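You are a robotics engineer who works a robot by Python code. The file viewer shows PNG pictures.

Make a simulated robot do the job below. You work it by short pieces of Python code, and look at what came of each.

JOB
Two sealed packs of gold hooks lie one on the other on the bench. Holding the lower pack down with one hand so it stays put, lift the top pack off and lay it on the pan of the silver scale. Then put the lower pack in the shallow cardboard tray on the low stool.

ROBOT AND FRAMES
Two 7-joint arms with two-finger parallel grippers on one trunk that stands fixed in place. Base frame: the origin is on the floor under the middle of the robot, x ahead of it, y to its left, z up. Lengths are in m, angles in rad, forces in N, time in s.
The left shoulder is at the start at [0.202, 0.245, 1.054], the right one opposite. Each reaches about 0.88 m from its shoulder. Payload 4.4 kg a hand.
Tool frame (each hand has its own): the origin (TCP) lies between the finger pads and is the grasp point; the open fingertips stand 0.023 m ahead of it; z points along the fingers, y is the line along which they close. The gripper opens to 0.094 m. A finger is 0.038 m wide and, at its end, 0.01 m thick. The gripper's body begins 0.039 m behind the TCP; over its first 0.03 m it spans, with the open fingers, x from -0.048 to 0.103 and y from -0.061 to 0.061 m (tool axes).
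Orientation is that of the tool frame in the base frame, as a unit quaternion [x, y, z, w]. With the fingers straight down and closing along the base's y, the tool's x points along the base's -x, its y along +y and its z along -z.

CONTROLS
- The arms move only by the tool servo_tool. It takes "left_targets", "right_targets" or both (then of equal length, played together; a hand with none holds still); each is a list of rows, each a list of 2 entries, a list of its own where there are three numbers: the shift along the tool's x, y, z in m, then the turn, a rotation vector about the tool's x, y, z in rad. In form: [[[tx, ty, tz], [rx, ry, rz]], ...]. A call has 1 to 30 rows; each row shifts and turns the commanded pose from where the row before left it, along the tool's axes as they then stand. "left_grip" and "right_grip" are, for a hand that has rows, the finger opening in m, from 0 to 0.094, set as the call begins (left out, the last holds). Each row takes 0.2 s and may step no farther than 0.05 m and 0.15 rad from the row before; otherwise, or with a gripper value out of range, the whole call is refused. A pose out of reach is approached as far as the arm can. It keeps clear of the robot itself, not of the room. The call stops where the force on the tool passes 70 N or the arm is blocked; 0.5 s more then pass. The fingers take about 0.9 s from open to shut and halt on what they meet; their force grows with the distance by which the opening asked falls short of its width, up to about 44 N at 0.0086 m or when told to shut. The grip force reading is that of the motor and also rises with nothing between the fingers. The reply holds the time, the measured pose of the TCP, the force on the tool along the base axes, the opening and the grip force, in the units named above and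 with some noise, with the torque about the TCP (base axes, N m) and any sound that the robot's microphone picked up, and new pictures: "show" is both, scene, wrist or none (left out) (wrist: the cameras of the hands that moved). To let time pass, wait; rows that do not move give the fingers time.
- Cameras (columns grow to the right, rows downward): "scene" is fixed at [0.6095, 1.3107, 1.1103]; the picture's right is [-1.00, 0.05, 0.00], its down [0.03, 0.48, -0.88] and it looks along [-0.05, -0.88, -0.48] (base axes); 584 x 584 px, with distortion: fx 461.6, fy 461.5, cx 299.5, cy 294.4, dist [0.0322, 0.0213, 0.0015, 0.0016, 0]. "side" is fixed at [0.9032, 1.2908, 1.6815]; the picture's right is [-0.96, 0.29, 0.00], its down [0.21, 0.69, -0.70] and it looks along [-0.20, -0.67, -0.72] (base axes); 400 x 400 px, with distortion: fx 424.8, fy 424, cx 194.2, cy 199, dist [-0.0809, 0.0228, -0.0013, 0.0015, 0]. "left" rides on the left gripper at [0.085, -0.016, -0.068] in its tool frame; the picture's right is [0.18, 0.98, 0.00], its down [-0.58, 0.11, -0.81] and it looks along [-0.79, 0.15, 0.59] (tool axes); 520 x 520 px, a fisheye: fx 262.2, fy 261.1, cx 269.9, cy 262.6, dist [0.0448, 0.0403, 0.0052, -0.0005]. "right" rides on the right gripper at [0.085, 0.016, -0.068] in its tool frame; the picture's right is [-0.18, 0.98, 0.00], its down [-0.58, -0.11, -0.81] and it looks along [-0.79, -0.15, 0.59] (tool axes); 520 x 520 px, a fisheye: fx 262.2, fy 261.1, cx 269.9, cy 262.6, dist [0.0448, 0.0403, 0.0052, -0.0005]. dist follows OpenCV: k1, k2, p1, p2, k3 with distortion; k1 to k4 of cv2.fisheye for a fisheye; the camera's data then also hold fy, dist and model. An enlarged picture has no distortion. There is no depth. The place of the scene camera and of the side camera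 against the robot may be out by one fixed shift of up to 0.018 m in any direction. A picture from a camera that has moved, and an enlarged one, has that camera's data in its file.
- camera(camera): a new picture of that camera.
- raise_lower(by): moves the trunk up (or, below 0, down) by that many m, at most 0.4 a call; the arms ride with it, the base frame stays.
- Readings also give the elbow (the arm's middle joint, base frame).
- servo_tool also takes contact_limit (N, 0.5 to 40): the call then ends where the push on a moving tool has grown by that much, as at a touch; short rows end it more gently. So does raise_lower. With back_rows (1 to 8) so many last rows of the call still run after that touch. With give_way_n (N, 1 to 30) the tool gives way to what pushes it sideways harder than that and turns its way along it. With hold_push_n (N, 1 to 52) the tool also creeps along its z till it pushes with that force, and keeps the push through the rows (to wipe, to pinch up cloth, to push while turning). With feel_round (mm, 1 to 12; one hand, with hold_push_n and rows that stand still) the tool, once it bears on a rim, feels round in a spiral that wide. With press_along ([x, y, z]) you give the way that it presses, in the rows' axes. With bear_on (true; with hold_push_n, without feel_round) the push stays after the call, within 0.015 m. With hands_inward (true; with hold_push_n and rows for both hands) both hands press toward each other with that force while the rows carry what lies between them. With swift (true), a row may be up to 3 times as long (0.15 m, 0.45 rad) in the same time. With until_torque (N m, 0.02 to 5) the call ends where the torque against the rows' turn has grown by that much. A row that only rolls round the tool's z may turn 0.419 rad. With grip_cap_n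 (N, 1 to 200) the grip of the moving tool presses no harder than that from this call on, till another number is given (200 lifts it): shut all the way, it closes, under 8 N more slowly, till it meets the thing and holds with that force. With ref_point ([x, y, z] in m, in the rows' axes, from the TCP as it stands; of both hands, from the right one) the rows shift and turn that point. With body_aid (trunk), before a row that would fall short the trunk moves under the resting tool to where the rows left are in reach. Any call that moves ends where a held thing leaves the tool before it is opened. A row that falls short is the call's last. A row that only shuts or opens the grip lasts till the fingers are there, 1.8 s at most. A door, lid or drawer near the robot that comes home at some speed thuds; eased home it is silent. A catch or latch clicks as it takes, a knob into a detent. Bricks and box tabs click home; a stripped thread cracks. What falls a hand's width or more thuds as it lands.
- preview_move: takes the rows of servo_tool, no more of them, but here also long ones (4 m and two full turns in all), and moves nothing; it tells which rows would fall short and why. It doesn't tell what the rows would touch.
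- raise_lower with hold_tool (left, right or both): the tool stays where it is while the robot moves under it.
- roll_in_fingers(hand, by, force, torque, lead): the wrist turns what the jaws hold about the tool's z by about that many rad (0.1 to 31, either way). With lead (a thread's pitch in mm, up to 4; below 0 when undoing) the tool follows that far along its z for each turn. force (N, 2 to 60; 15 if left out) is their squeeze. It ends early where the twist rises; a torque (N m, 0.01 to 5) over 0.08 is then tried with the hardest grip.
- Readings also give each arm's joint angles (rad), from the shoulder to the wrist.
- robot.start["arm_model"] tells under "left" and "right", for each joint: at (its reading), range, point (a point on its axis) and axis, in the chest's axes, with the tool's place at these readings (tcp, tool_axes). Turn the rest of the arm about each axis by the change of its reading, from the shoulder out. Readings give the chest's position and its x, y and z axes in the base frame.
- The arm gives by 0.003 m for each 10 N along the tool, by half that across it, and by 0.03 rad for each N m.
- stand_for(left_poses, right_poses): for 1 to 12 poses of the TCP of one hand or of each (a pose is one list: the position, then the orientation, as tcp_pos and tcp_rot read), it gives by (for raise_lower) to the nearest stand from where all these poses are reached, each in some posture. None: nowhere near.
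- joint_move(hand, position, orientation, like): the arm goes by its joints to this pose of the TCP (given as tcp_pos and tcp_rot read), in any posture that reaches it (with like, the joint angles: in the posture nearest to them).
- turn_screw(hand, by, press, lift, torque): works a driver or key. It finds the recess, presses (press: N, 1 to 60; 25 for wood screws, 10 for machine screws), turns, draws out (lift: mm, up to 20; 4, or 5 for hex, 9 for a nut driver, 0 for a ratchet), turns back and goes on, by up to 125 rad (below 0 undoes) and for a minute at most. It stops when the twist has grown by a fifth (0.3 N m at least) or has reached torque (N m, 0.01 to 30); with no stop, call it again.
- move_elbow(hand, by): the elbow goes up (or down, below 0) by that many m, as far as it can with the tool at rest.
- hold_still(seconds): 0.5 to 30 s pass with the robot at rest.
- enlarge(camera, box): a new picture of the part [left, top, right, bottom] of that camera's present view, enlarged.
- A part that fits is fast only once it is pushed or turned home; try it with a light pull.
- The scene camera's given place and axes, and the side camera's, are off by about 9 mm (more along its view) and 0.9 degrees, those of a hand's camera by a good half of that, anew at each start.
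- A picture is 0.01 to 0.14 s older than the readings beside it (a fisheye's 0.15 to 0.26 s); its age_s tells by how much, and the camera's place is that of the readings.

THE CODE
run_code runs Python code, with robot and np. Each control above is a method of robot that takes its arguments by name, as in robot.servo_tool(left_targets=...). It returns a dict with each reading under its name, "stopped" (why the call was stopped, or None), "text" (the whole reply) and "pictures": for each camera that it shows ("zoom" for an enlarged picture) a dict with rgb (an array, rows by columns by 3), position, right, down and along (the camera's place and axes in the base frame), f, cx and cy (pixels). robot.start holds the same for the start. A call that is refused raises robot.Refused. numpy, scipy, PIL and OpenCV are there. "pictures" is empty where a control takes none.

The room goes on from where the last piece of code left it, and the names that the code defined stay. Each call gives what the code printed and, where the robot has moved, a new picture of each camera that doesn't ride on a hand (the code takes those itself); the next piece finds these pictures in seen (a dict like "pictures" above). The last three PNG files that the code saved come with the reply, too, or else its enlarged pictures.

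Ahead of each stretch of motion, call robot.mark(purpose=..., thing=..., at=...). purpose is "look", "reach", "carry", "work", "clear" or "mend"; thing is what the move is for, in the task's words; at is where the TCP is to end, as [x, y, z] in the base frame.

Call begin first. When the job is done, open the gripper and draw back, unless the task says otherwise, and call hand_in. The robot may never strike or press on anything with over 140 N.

Request:
begin()

```text
The code runs in /workdir/runs/start0.
time: 0.0
left_tcp_pos: [0.4675, 0.4315, 1.0526]
left_tcp_rot: [0.0, 1.0, 0.0, -0.001]
left_wrist_force: [0.1, 0.6, -0.1]
left_wrist_torque: [-0.01, 0.0, 0.0]
left_grip_width: 0.094
left_finger_force: 0.0
left_joint angles: [0.016, 1.532, 1.183, 2.271, 1.925, -2.011, 0.75]
left_elbow: [0.2247, 0.6195, 1.0536]
right_tcp_pos: [0.5878, 0.0157, 1.0107]
right_tcp_rot: [0.0, 1.0, 0.0, 0.0]
right_wrist_force: [0.7, 0.2, 0.2]
right_wrist_torque: [0.03, 0.01, 0.03]
right_grip_width: 0.094
right_finger_force: 0.0
right_joint angles: [2.009, 0.696, -0.874, 1.986, -1.515, 1.969, -1.422]
right_elbow: [0.6035, -0.3035, 1.038]
trunk travel left (down, up): [-0.075, 0.313]
chest position: [0.1859, -0.0001, 1.0657]
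chest axes: [[0.8014, -0.0002, -0.5981], [0.0002, 1.0, 0.0], [0.5981, -0.0001, 0.8014]]
at 0 s; pictures: scene, side
```

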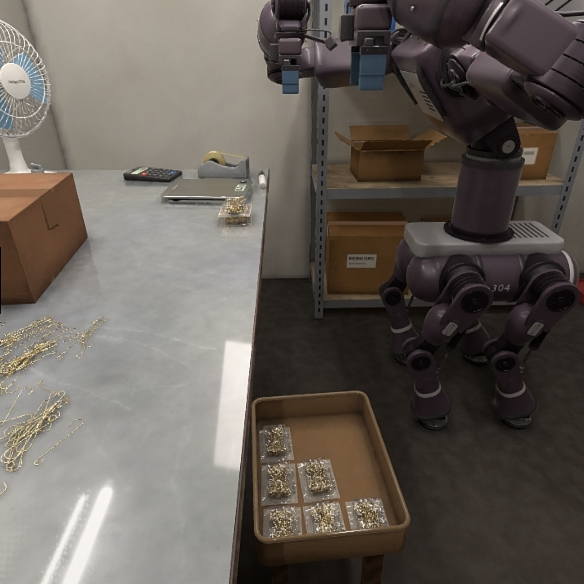

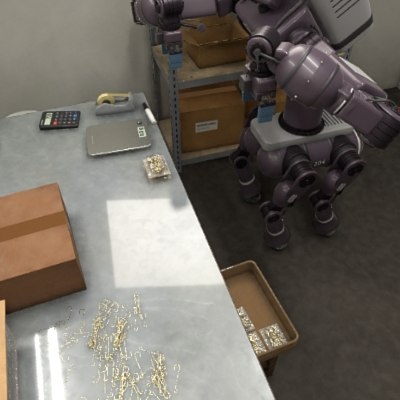

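```python
import numpy as np, cv2
from PIL import Image
print(robot.start.keys())
print(robot.start['text'] if 'text' in robot.start else '')
print({k:{kk:vv for kk,vv in v.items() if kk!='rgb'} for k,v in robot.start['pictures'].items()})
print(robot.start['arm_model'])
z1=robot.enlarge(camera='scene',box=[200,170,280,250])
z2=robot.enlarge(camera='side',box=[125,135,190,200])
z3=robot.enlarge(camera='scene',box=[140,130,290,280])
for z in (z1,z2,z3):
    print(z['text']); print({kk:(vv if kk!='rgb' else vv.shape) for kk,vv in z['pictures']['zoom'].items()})
```

```text
dict_keys(['stopped', 'text', 'time', 'left_tcp_pos', 'left_tcp_rot', 'left_wrist_force', 'left_wrist_torque', 'left_grip_width', 'left_finger_force', 'left_joint angles', 'left_elbow', 'right_tcp_pos', 'right_tcp_rot', 'right_wrist_force', 'right_wrist_torque', 'right_grip_width', 'right_finger_force', 'right_joint angles', 'right_elbow', 'trunk travel left (down, up)', 'chest position', 'chest axes', 'pictures', 'arm_model'])
time: 0.0
left_tcp_pos: [0.4675, 0.4315, 1.0526]
left_tcp_rot: [0.0, 1.0, 0.0, -0.001]
left_wrist_force: [0.1, 0.6, -0.1]
left_wrist_torque: [-0.01, 0.0, 0.0]
left_grip_width: 0.094
left_finger_force: 0.0
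left_joint angles: [0.016, 1.532, 1.183, 2.271, 1.925, -2.011, 0.75]
left_elbow: [0.2247, 0.6195, 1.0536]
right_tcp_pos: [0.5878, 0.0157, 1.0107]
right_tcp_rot: [0.0, 1.0, 0.0, 0.0]
right_wrist_force: [0.7, 0.2, 0.2]
right_wrist_torque: [0.03, 0.01, 0.03]
right_grip_width: 0.094
right_finger_force: 0.0
right_joint angles: [2.009, 0.696, -0.874, 1.986, -1.515, 1.969, -1.422]
right_elbow: [0.6035, -0.3035, 1.038]
trunk travel left (down, up): [-0.075, 0.313]
chest position: [0.1859, -0.0001, 1.0657]
chest axes: [[0.8014, -0.0002, -0.5981], [0.0002, 1.0, 0.0], [0.5981, -0.0001, 0.8014]]
{'scene': {'position': array([0.6095, 1.3107, 1.1103]), 'right': array([-0.9986,  0.0528,  0.    ]), 'down': array([ 0.0252,  0.477 , -0.8785]), 'along': array([-0.0464, -0.8773, -0.4777]), 'f': 461.6, 'cx': 299.5, 'cy': 294.4, 'fy': 461.5, 'dist': array([0.0322, 0.0213, 0.0015, 0.0016, 0.    ]), 'model': 'radial', 'age_s': 0.11}, 'right': {'position': array([0.5033, 0.0317, 1.0795]), 'right': array([ 1.842e-01,  9.829e-01, -1.000e-04]), 'down': array([ 0.5822, -0.1091,  0.8057]), 'along': array([ 0.7919, -0.1484, -0.5924]), 'f': 262.2, 'cx': 269.9, 'cy': 262.6, 'fy': 261.1, 'dist': array([ 0.0448,  0.0403,  0.0052, -0.0005]), 'model': 'fisheye', 'age_s': 0.186}, 'left': {'position': array([0.3819, 0.4144, 1.1205]), 'right': array([-0.1838,  0.983 ,  0.0011]), 'down': array([0.5812, 0.1077, 0.8066]), 'along': array([ 0.7927,  0.1489, -0.5911]), 'f': 262.2, 'cx': 269.9, 'cy': 262.6, 'fy': 261.1, 'dist': array([ 0.0448,  0.0403,  0.0052, -0.0005]), 'model': 'fisheye', 'age_s': 0.209}, 'side': {'position': array([0.9032, 1.2908, 1.6815]), 'right': array([-0.9557,  0.2943,  0.    ]), 'down': array([ 0.2112,  0.6861, -0.6962]), 'along': array([-0.2049, -0.6654, -0.7179]), 'f': 424.8, 'cx': 194.2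, 'cy': 199.0, 'fy': 424.0, 'dist': array([-0.0809,  0.0228, -0.0013,  0.0015,  0.    ]), 'model': 'radial', 'age_s': 0.104}}
{'left': {'at': [0.01484, 1.5317, 1.18316, 2.2712, 1.92475, -2.0101, 0.75084], 'range': [[-1.15192, 2.96706], [-0.40143, 2.56563], [-2.56563, 2.56563], [0.03491, 2.51327], [-2.86234, 2.86234], [-2.00713, 2.00713], [-3.00197, 3.00197]], 'point': [[0.02, 0.1708, 0.0], [0.0203, 0.2448, 0.0], [0.0209, 0.357, -0.0044], [0.0337, 0.62, 0.0149], [0.0718, 0.5766, 0.1144], [0.1367, 0.4315, 0.2875], [0.1696, 0.4315, 0.2434]], 'axis': [[0.0, -0.9553, -0.2955], [0.9999, -0.0044, 0.0142], [-0.0049, -0.9992, 0.039], [0.931, -0.0189, -0.3646], [-0.2759, 0.6176, -0.7365], [-0.5469, -0.731, -0.4081], [-0.5981, 0.0001, 0.8015]], 'slides': [False, False, False, False, False, False, False], 'tcp': [0.2336, 0.4315, 0.1576], 'tool_axes': [[-0.8015, 0.0001, -0.5981], [0.0001, 1.0, 0.0], [0.5981, -0.0001, -0.8015]]}, 'right': {'at': [2.008, 0.69639, -0.87371, 1.98618, -1.5146, 1.96943, -1.42314], 'range': [[-1.15192, 2.96706], [-0.40143, 2.56563], [-2.56563, 2.56563], [0.03491, 2.51327], [-2.86234, 2.86234], [-2.00713, 2.00713], [-3.00197, 3.00197]], 'point': [[0.02, -0.1708, 0.0], [0.0398, -0.2356, 0.0297], [0.1337, -0.2641, 0.0844], [0.3526, -0.3025, 0.2269], [0.3391, -0.1977, 0.2725], [0.259, 0.0166, 0.3265], [0.2919, 0.0166, 0.2825]], 'axis': [[0.0, -0.9553, 0.2955], [0.4234, -0.2677, -0.8655], [0.8357, -0.2535, 0.4872], [-0.5492, -0.3916, 0.7383], [-0.3406, 0.9116, 0.2301], [-0.7927, -0.1469, -0.5916], [0.5981, 0.0, -0.8014]], 'slides': [False, False, False, False, False, False, False], 'tcp': [0.3559, 0.0166, 0.1967], 'tool_axes': [[-0.8014, 0.0003, -0.5981], [0.0002, 1.0, 0.0002], [0.5981, 0.0, -0.8014]]}}
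7.30 times; it has an f, cx and cy of its own
{'position': array([0.6095, 1.3107, 1.1103]), 'right': array([-0.9986,  0.0528,  0.    ]), 'down': array([ 0.0252,  0.477 , -0.8785]), 'along': array([-0.0464, -0.8773, -0.4777]), 'f': 3369.1, 'cx': 726.1, 'cy': 907.3, 'age_s': 0.11, 'rgb': (584, 584, 3)}
6.12 times; it has an f, cx and cy of its own
{'position': array([0.9032, 1.2908, 1.6815]), 'right': array([-0.9557,  0.2943,  0.    ]), 'down': array([ 0.2112,  0.6861, -0.6962]), 'along': array([-0.2049, -0.6654, -0.7179]), 'f': 2599.0, 'cx': 425.6, 'cy': 393.5, 'age_s': 0.104, 'rgb': (400, 400, 3)}
3.90 times; it has an f, cx and cy of its own
{'position': array([0.6095, 1.3107, 1.1103]), 'right': array([-0.9986,  0.0528,  0.    ]), 'down': array([ 0.0252,  0.477 , -0.8785]), 'along': array([-0.0464, -0.8773, -0.4777]), 'f': 1801.5, 'cx': 621.0, 'cy': 640.1, 'age_s': 0.11, 'rgb': (584, 584, 3)}
at 0 s; pictures: 002_zoom.png, 003_zoom.png, 004_zoom.png
```

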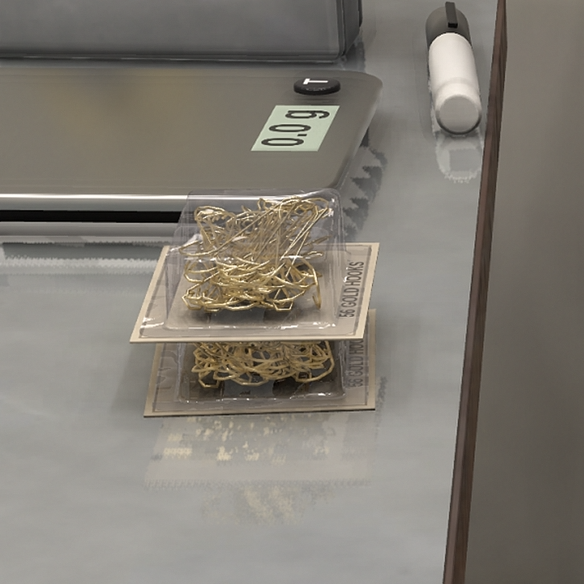

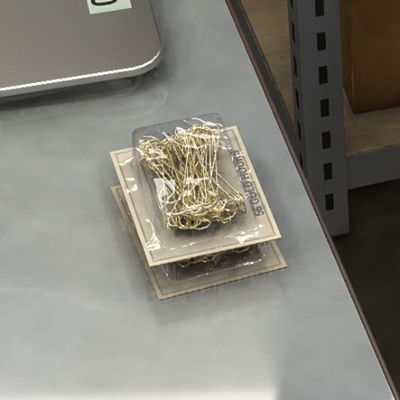

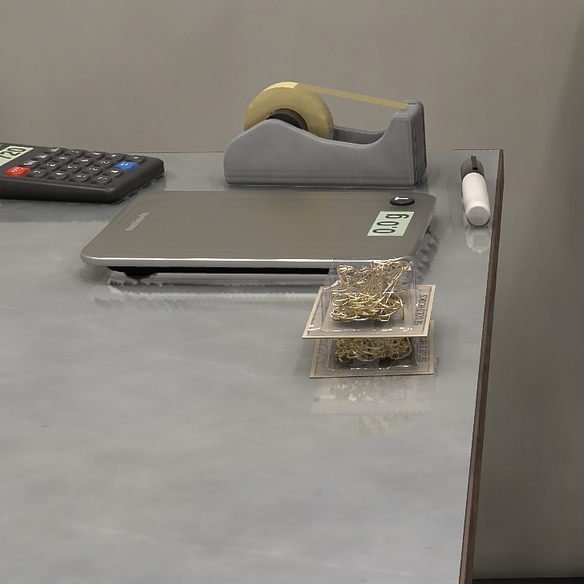

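```python
S=robot.start['pictures']
Image.fromarray(S['right']['rgb']).resize((1040,1040),Image.LANCZOS).save('r0.png')
Image.fromarray(S['left']['rgb']).resize((1040,1040),Image.LANCZOS).save('l0.png')
zt=robot.enlarge(camera='scene',box=[230,380,430,580])
Image.fromarray(zt['pictures']['zoom']['rgb']).save('t0.png')
```

```text
at 0 s; pictures: r0.png, l0.png, t0.png
```

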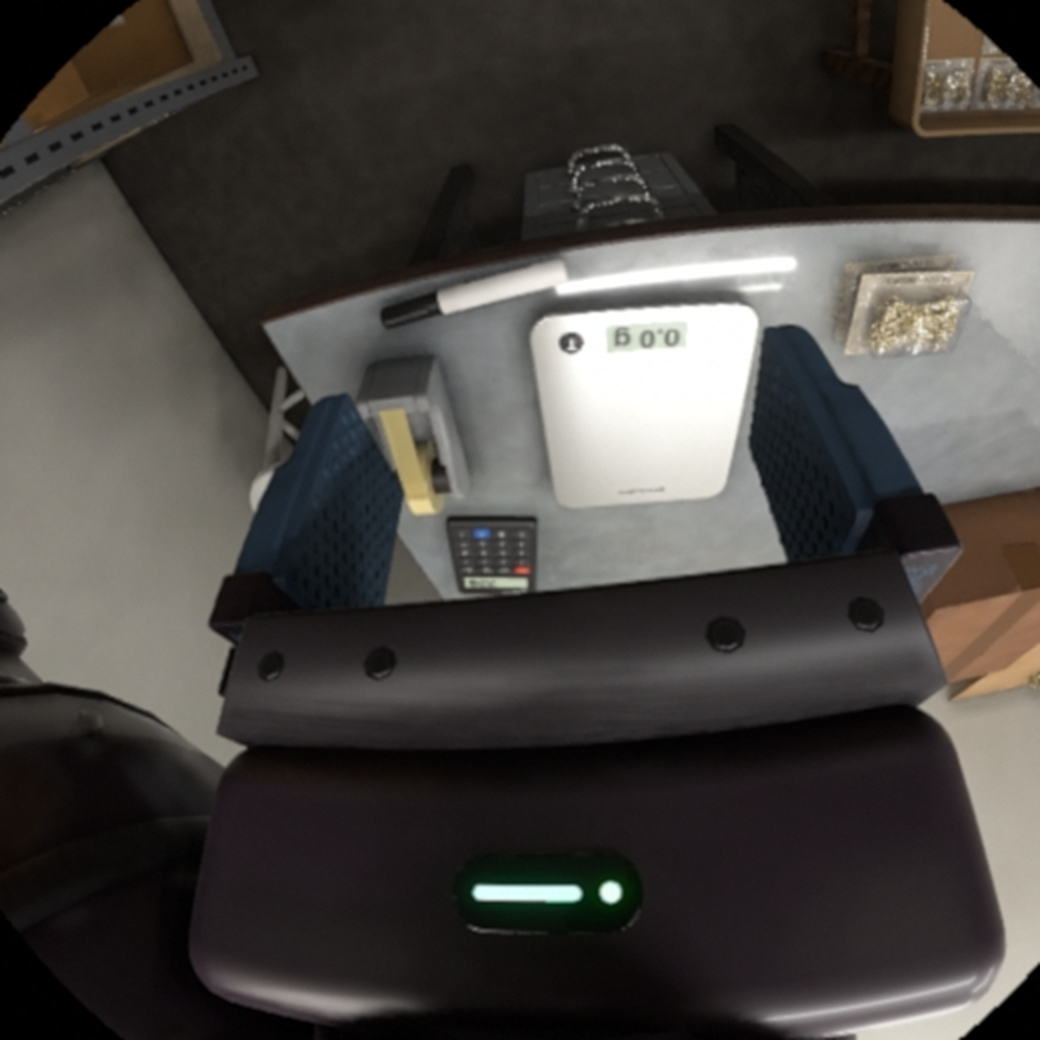

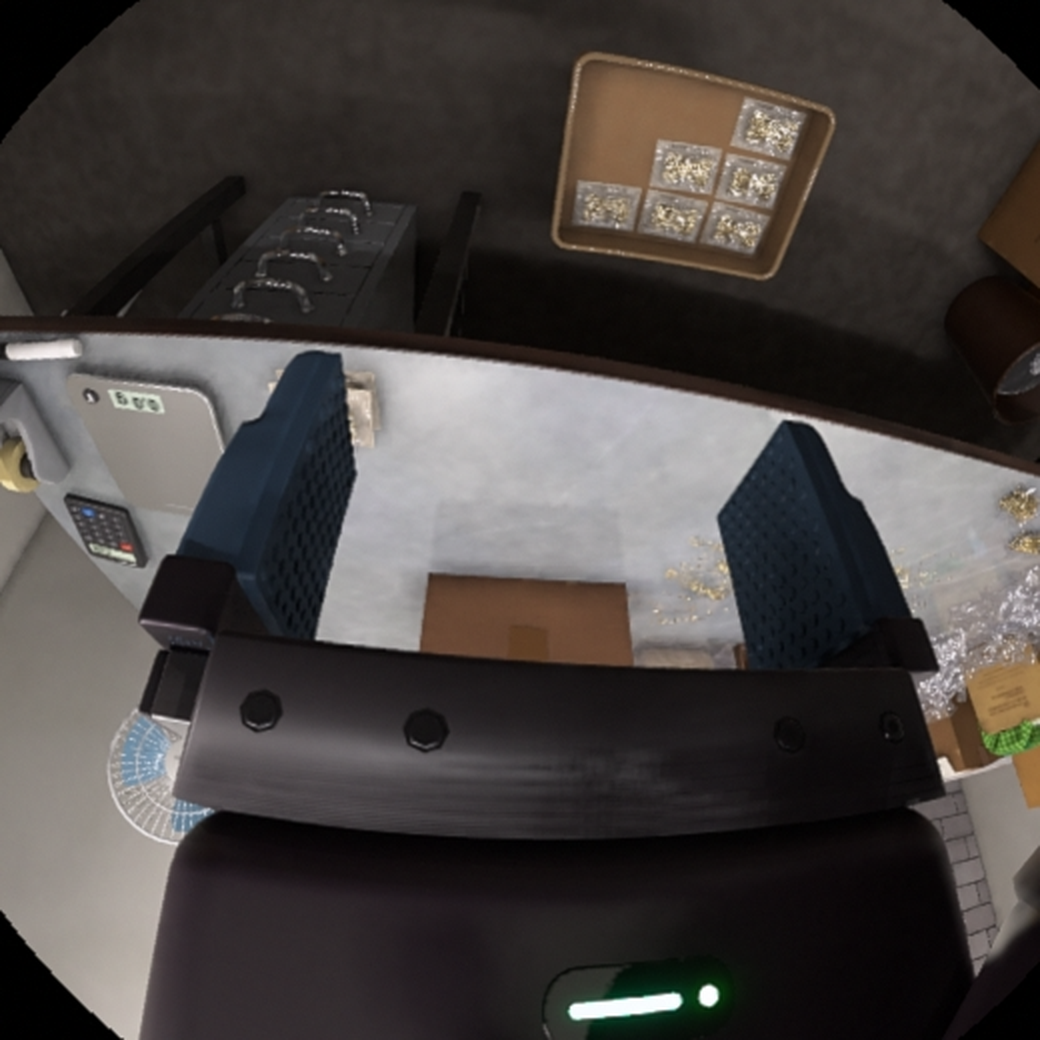

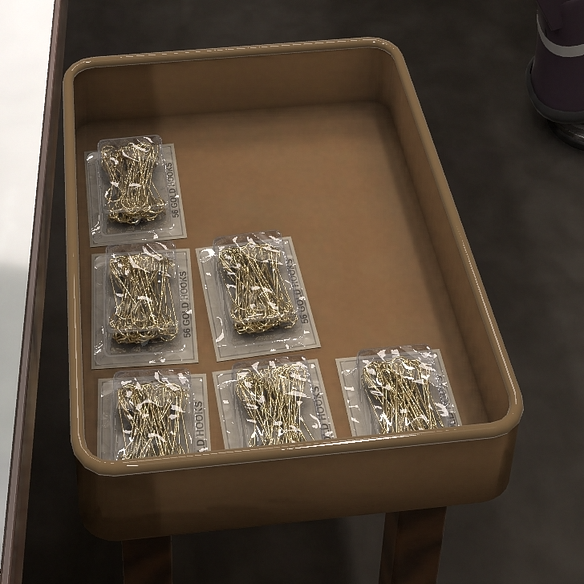

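```python
zr=robot.enlarge(camera='right',box=[410,115,500,205])
zs=robot.enlarge(camera='scene',box=[210,188,262,240])
zd=robot.enlarge(camera='side',box=[135,145,180,190])
for z in (zr,zs,zd):
    print(z['text']); print({kk:(vv if kk!='rgb' else vv.shape) for kk,vv in z['pictures']['zoom'].items()})
def save(z,name,k=2):
    im=z['pictures']['zoom']['rgb'] if 'pictures' in z else z['rgb']
    Image.fromarray(im).resize((int(im.shape[1]*k),int(im.shape[0]*k)),Image.LANCZOS).save(name)
save(zr,'zr.png');save(zs,'zs.png');save(zd,'zd.png')
```

```text
3.16 times; it has an f, cx and cy of its own
{'position': array([0.5033, 0.0317, 1.0795]), 'right': array([ 1.842e-01,  9.829e-01, -1.000e-04]), 'down': array([ 0.5822, -0.1091,  0.8057]), 'along': array([ 0.7919, -0.1484, -0.5924]), 'f': 829.1, 'cx': -488.8, 'cy': 685.3, 'age_s': 0.186, 'rgb': (520, 520, 3)}
11.23 times; it has an f, cx and cy of its own
{'position': array([0.6095, 1.3107, 1.1103]), 'right': array([-0.9986,  0.0528,  0.    ]), 'down': array([ 0.0252,  0.477 , -0.8785]), 'along': array([-0.0464, -0.8773, -0.4777]), 'f': 5182.4, 'cx': 1004.8, 'cy': 1194.3, 'age_s': 0.11, 'rgb': (584, 584, 3)}
8.85 times; it has an f, cx and cy of its own
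{'position': array([0.9032, 1.2908, 1.6815]), 'right': array([-0.9557,  0.2943,  0.    ]), 'down': array([ 0.2112,  0.6861, -0.6962]), 'along': array([-0.2049, -0.6654, -0.7179]), 'f': 3759.1, 'cx': 525.5, 'cy': 479.6, 'age_s': 0.104, 'rgb': (400, 400, 3)}
at 0 s; pictures: zr.png, zs.png, zd.png
```

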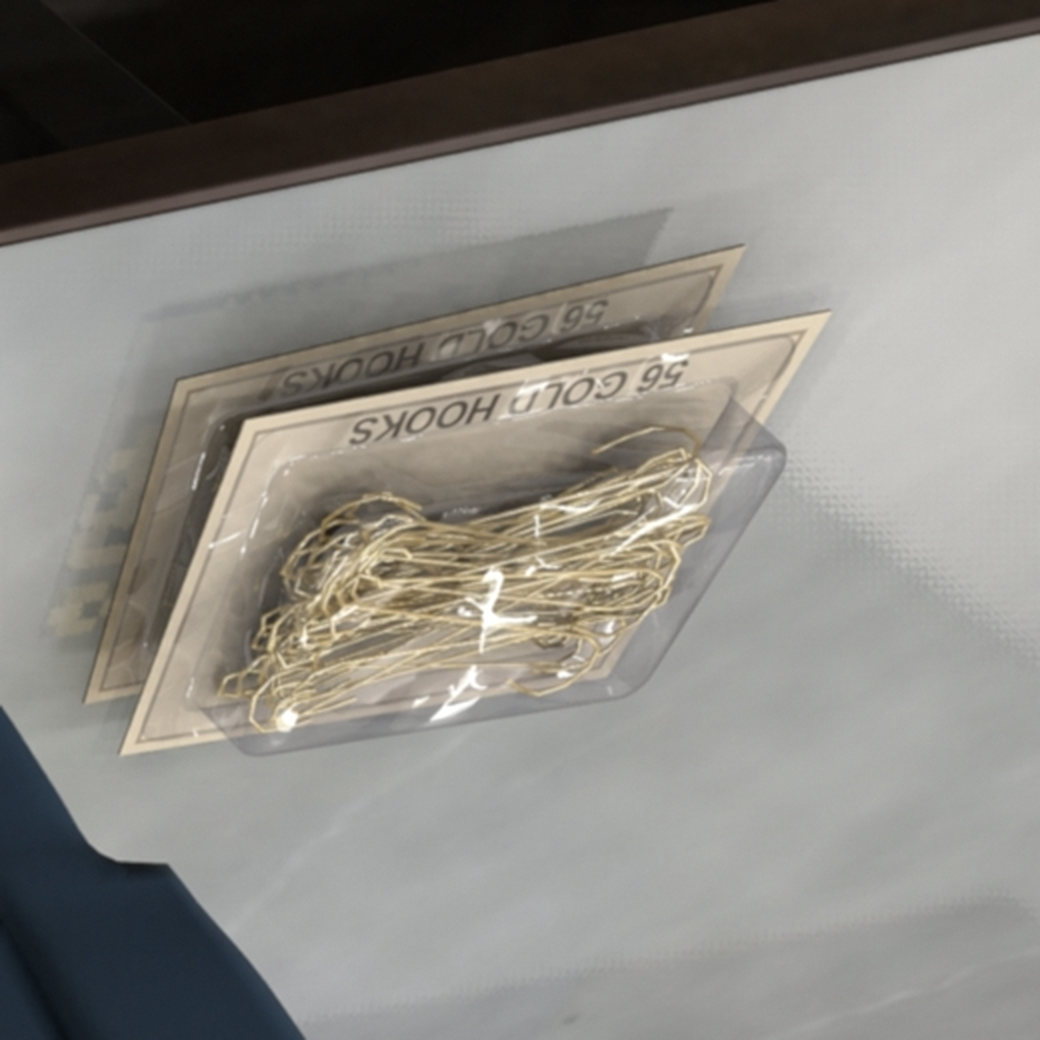

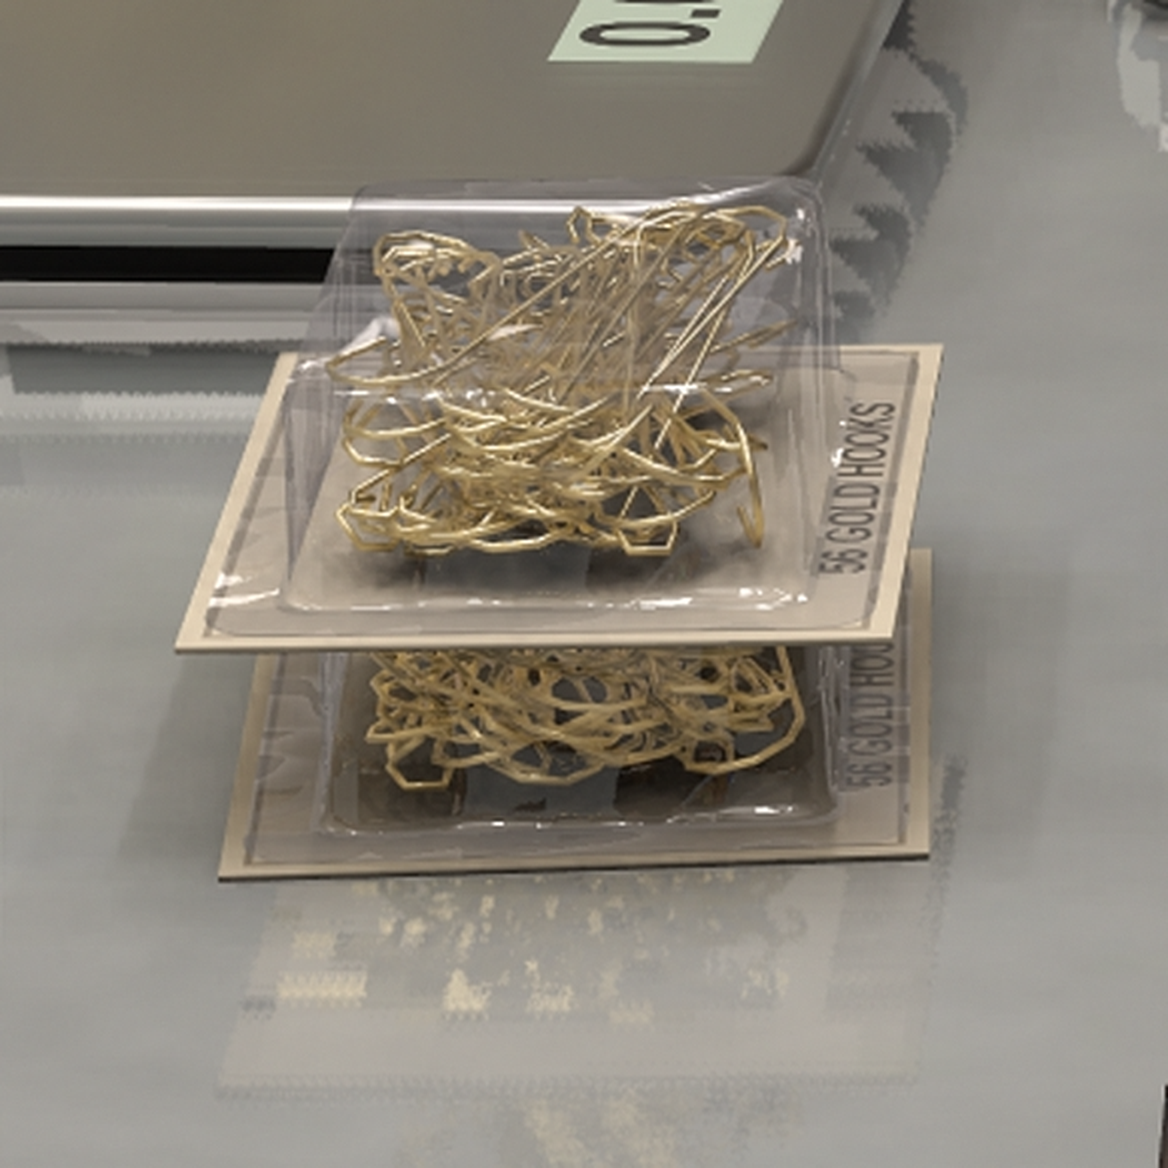

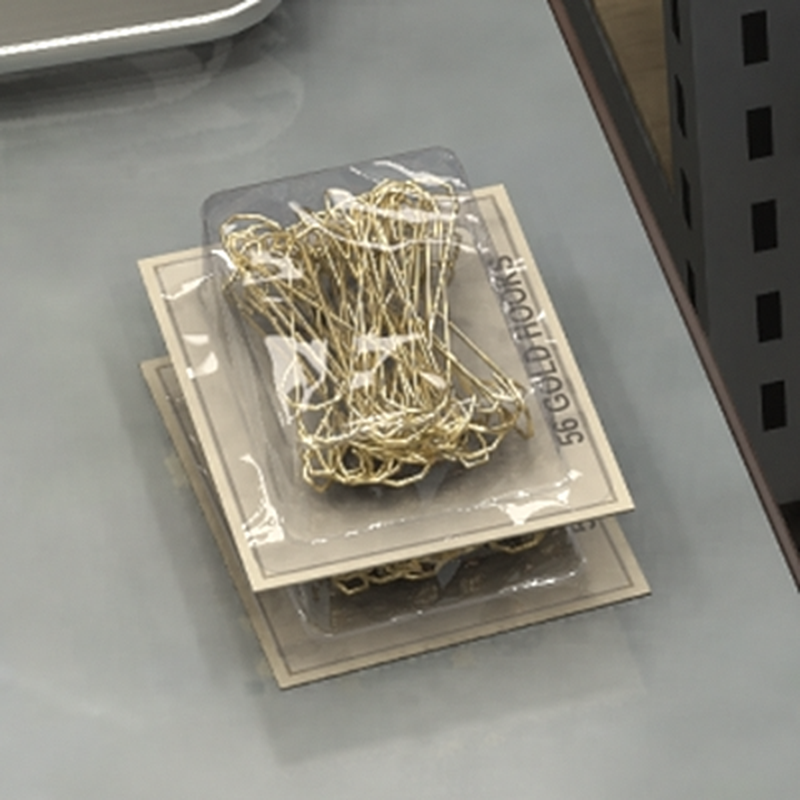

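```python
from scipy.spatial.transform import Rotation as R
from scipy.optimize import least_squares
def ray(p,u,v,k=1):
    # u,v in a picture scaled by k
    u=(u+0.5)/k-0.5; v=(v+0.5)/k-0.5
    fy=p.get('fy',p['f'])
    if 'dist' in p and p.get('model')=='fisheye':
        K=np.array([[p['f'],0,p['cx']],[0,fy,p['cy']],[0,0,1]])
        x,y=(u-p['cx'])/p['f'],(v-p['cy'])/fy
        rd=np.hypot(x,y); th=rd
        k1,k2,k3,k4=p['dist']
        for _ in range(30):
            f=th*(1+k1*th**2+k2*th**4+k3*th**6+k4*th**8)-rd
            th-=f/(1+3*k1*th**2+5*k2*th**4+7*k3*th**6+9*k4*th**8)
        d=np.array([x/rd*np.sin(th),y/rd*np.sin(th),np.cos(th)])
    elif 'dist' in p:
        K=np.array([[p['f'],0,p['cx']],[0,fy,p['cy']],[0,0,1]])
        x,y=cv2.undistortPoints(np.array([[[u,v]]],float),K,np.array(p['dist']))[0,0]
        d=np.array([x,y,1.])
    else:
        d=np.array([(u-p['cx'])/p['f'],(v-p['cy'])/fy,1.])
    d=d[0]*p['right']+d[1]*p['down']+d[2]*p['along']
    return np.array(p['position'],float),d/np.linalg.norm(d)
def tri(rs):
    A=np.zeros((3,3));b=np.zeros(3)
    for o,d in rs:
        M=np.eye(3)-np.outer(d,d);A+=M;b+=M@o
    X=np.linalg.solve(A,b)
    return X,[round(float(np.linalg.norm(np.cross(X-o,d))),4) for o,d in rs]
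def onz(r,z):
    o,d=r; return o+d*(z-o[2])/d[2]
P=lambda z:z['pictures']['zoom']
obs={'tNR':{'r':(243,421),'s':(943,345),'d':(503,184)},
'tNL':{'r':(831,310),'s':(892,642),'d':(634,511)},
'tFR':{'r':(120,754),'s':(281,354),'d':(137,260)},
'tFL':{'s':(175,651),'d':(253,591)},
'bNR':{'r':(177,380),'s':(931,548)},
'bNL':{'r':(745,245),'s':(929,856),'d':(651,593)},
'bFR':{'r':(83,703),'d':(140,363)},
'bFL':{'s':(219,879),'d':(279,688)}}
cams={'r':P(zr),'s':P(zs),'d':P(zd)}
np.set_printoptions(precision=4,suppress=True,linewidth=160)
for n,o in obs.items():
    print(n,*tri([ray(cams[c],*uv,2) for c,uv in o.items()]))
z4=robot.enlarge(camera='right',box=[250,135,400,285]);save(z4,'a.png')
z5=robot.enlarge(camera='scene',box=[155,140,275,260]);save(z5,'b.png')
z6=robot.enlarge(camera='side',box=[80,90,170,180]);save(z6,'c.png',2.5)
```

```text
tNR [0.6752 0.2183 0.7691] [0.0026, 0.0081, 0.0062]
tNL [0.6756 0.3108 0.7671] [0.0023, 0.0069, 0.0053]
tFR [0.745  0.2194 0.769 ] [0.001, 0.0072, 0.0068]
tFL [0.7455 0.3076 0.7647] [0.0055, 0.0055]
bNR [0.674  0.2161 0.7487] [0.0049, 0.0049]
bNL [0.6732 0.3092 0.7442] [0.0027, 0.0069, 0.0048]
bFR [0.7522 0.2231 0.7438] [0.0017, 0.0017]
bFL [0.7428 0.3088 0.741 ] [0.0055, 0.0055]
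at 0 s; pictures: a.png, b.png, c.png
```

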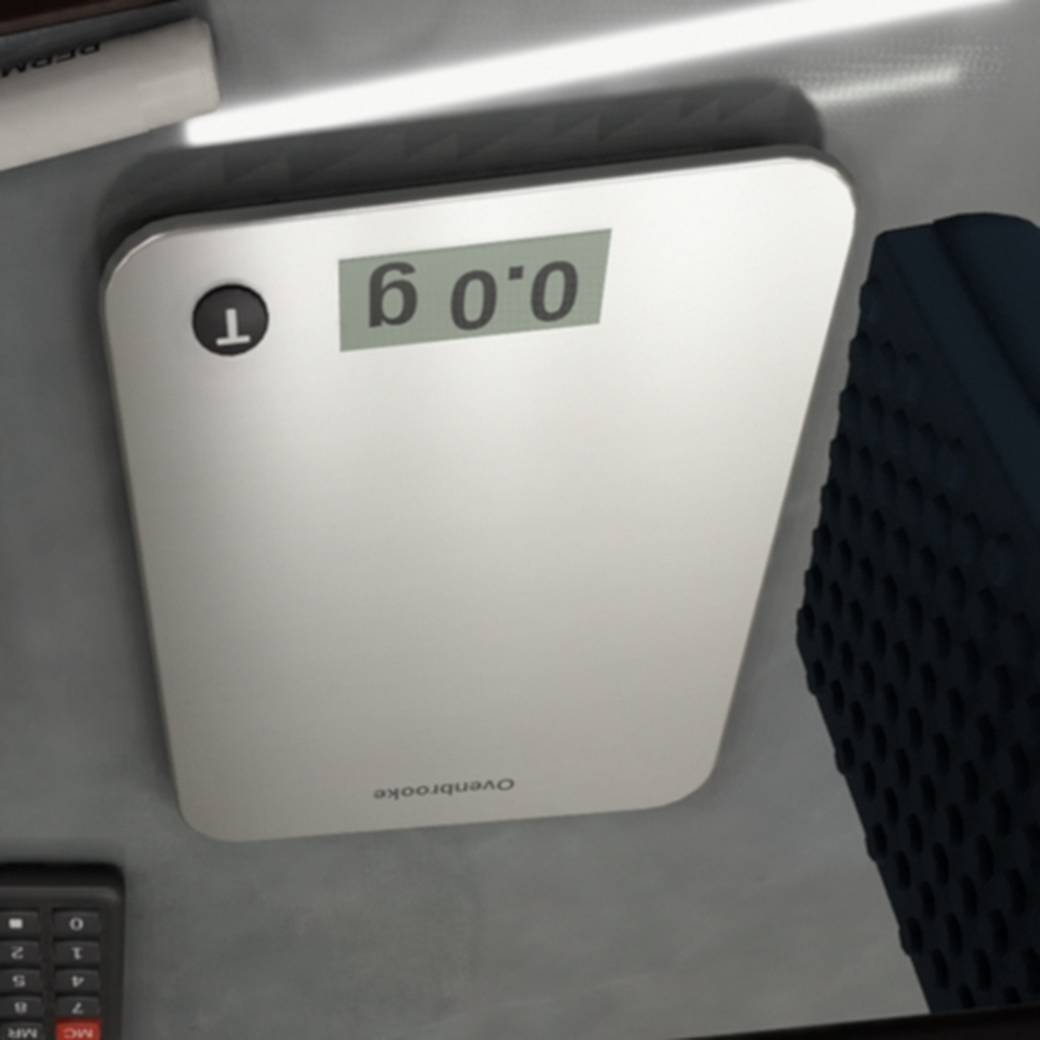

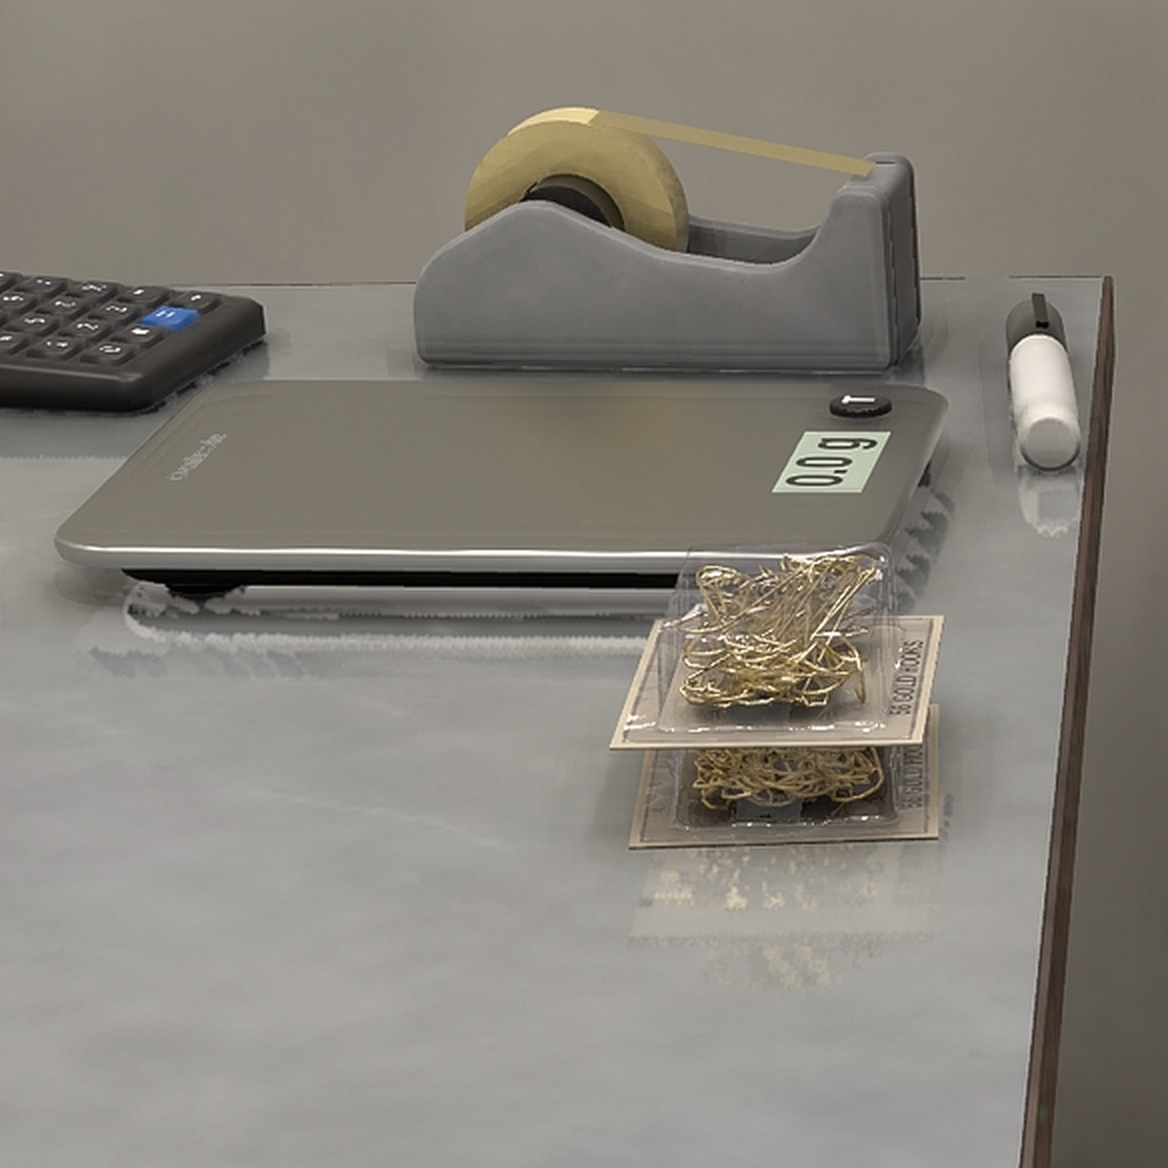

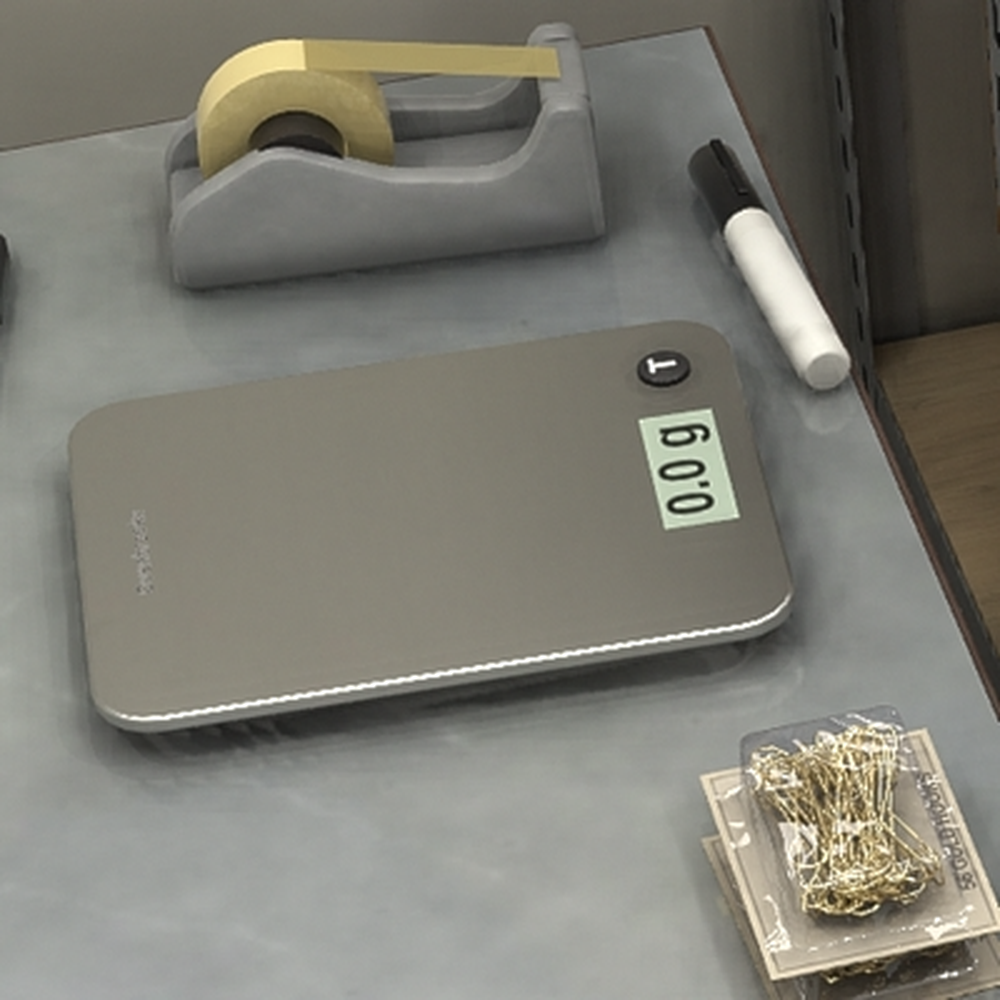

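```python
z7=robot.enlarge(camera='left',box=[265,5,425,165]);save(z7,'a.png')
z8=robot.enlarge(camera='side',box=[205,255,315,365]);save(z8,'b.png',2.5)
save(zt,'c.png')
```

```text
at 0 s; pictures: a.png, b.png, c.png
```

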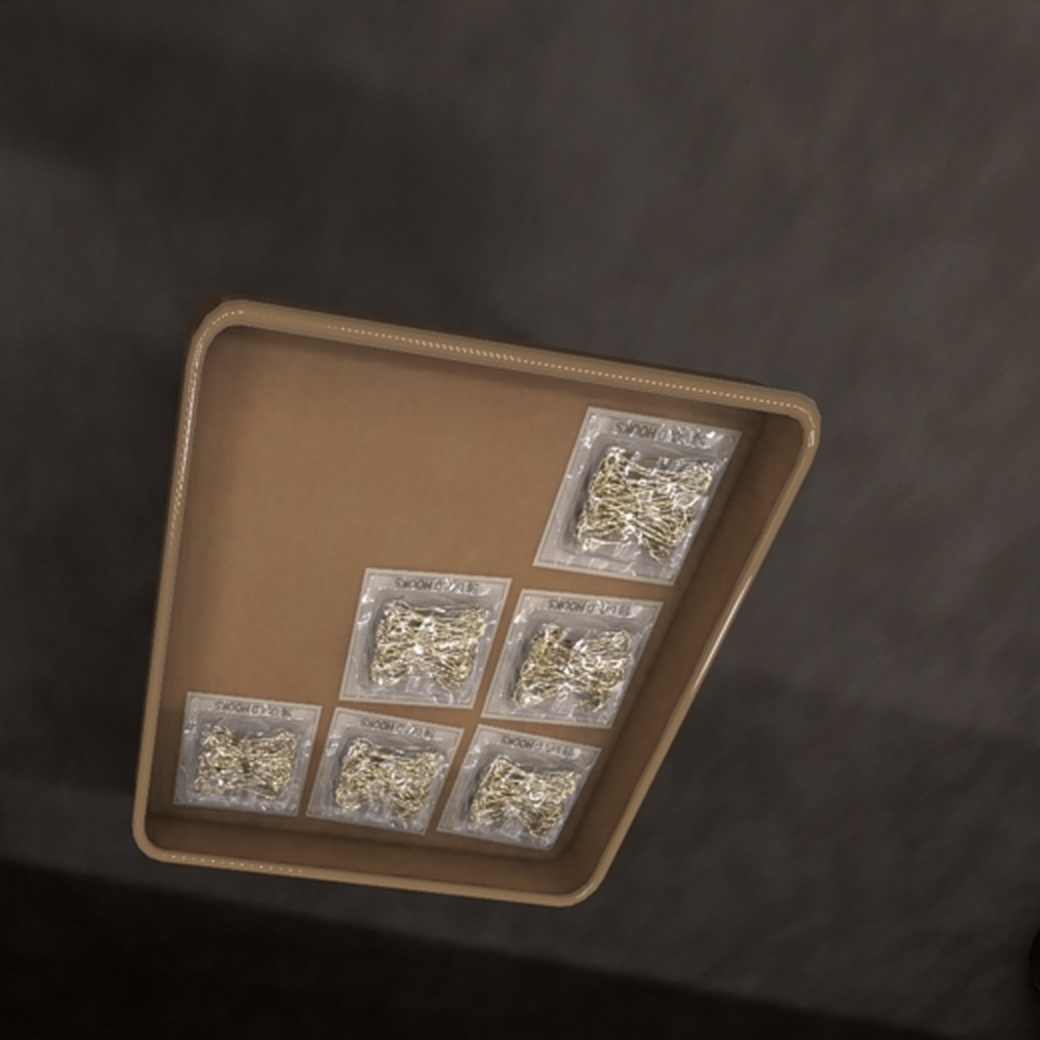

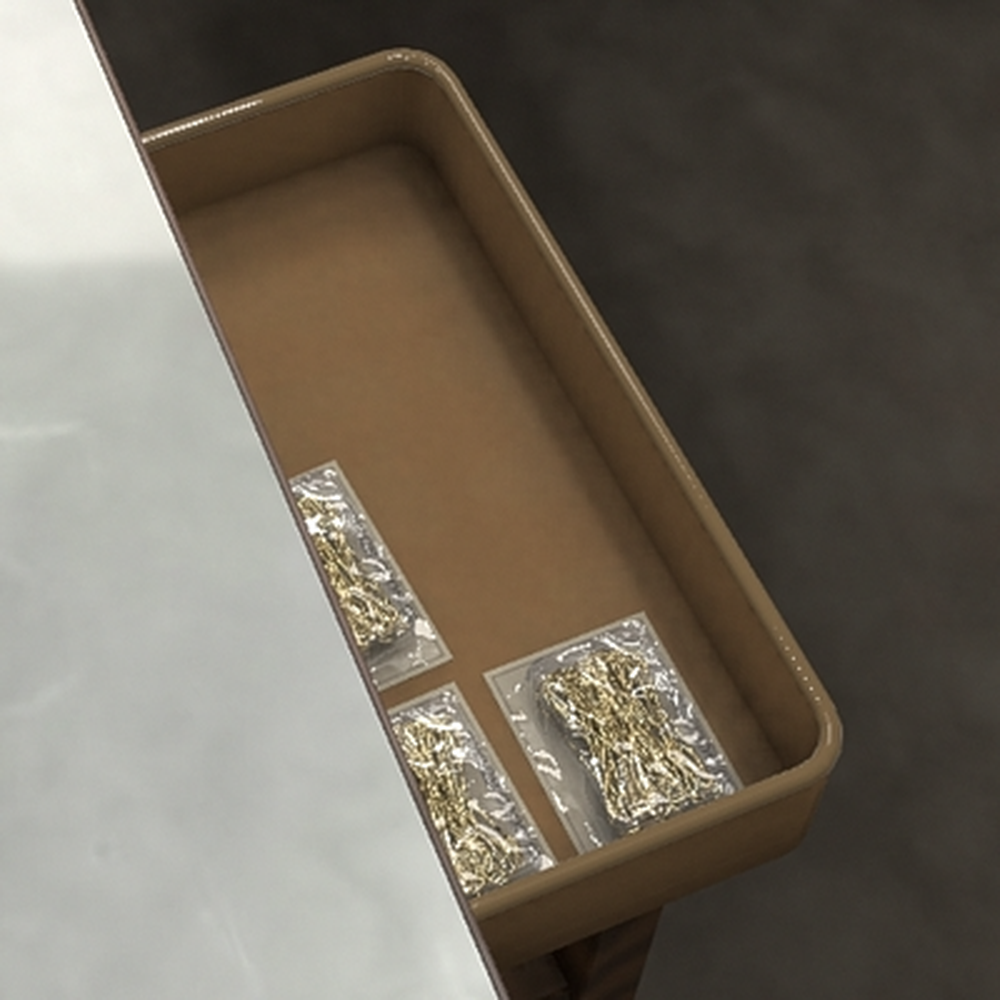

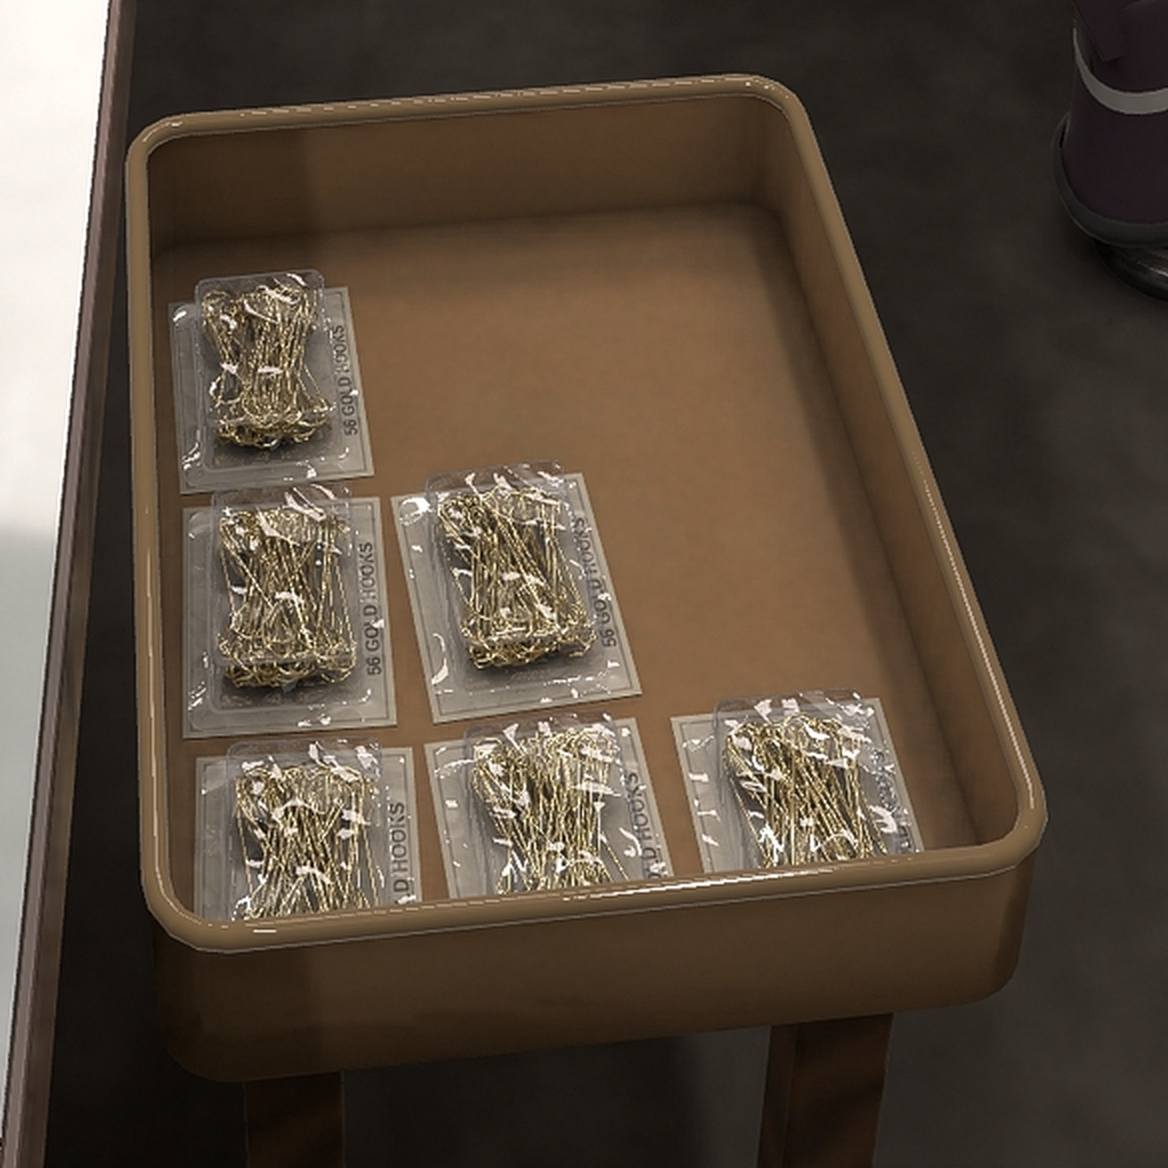

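```python
z9=robot.enlarge(camera='scene',box=[265,0,405,140]);save(z9,'a.png')
z10=robot.enlarge(camera='side',box=[155,15,295,155]);save(z10,'b.png',2.5)
z11=robot.enlarge(camera='left',box=[110,150,210,250]);save(z11,'c.png')
```

```text
at 0 s; pictures: a.png, b.png, c.png
```

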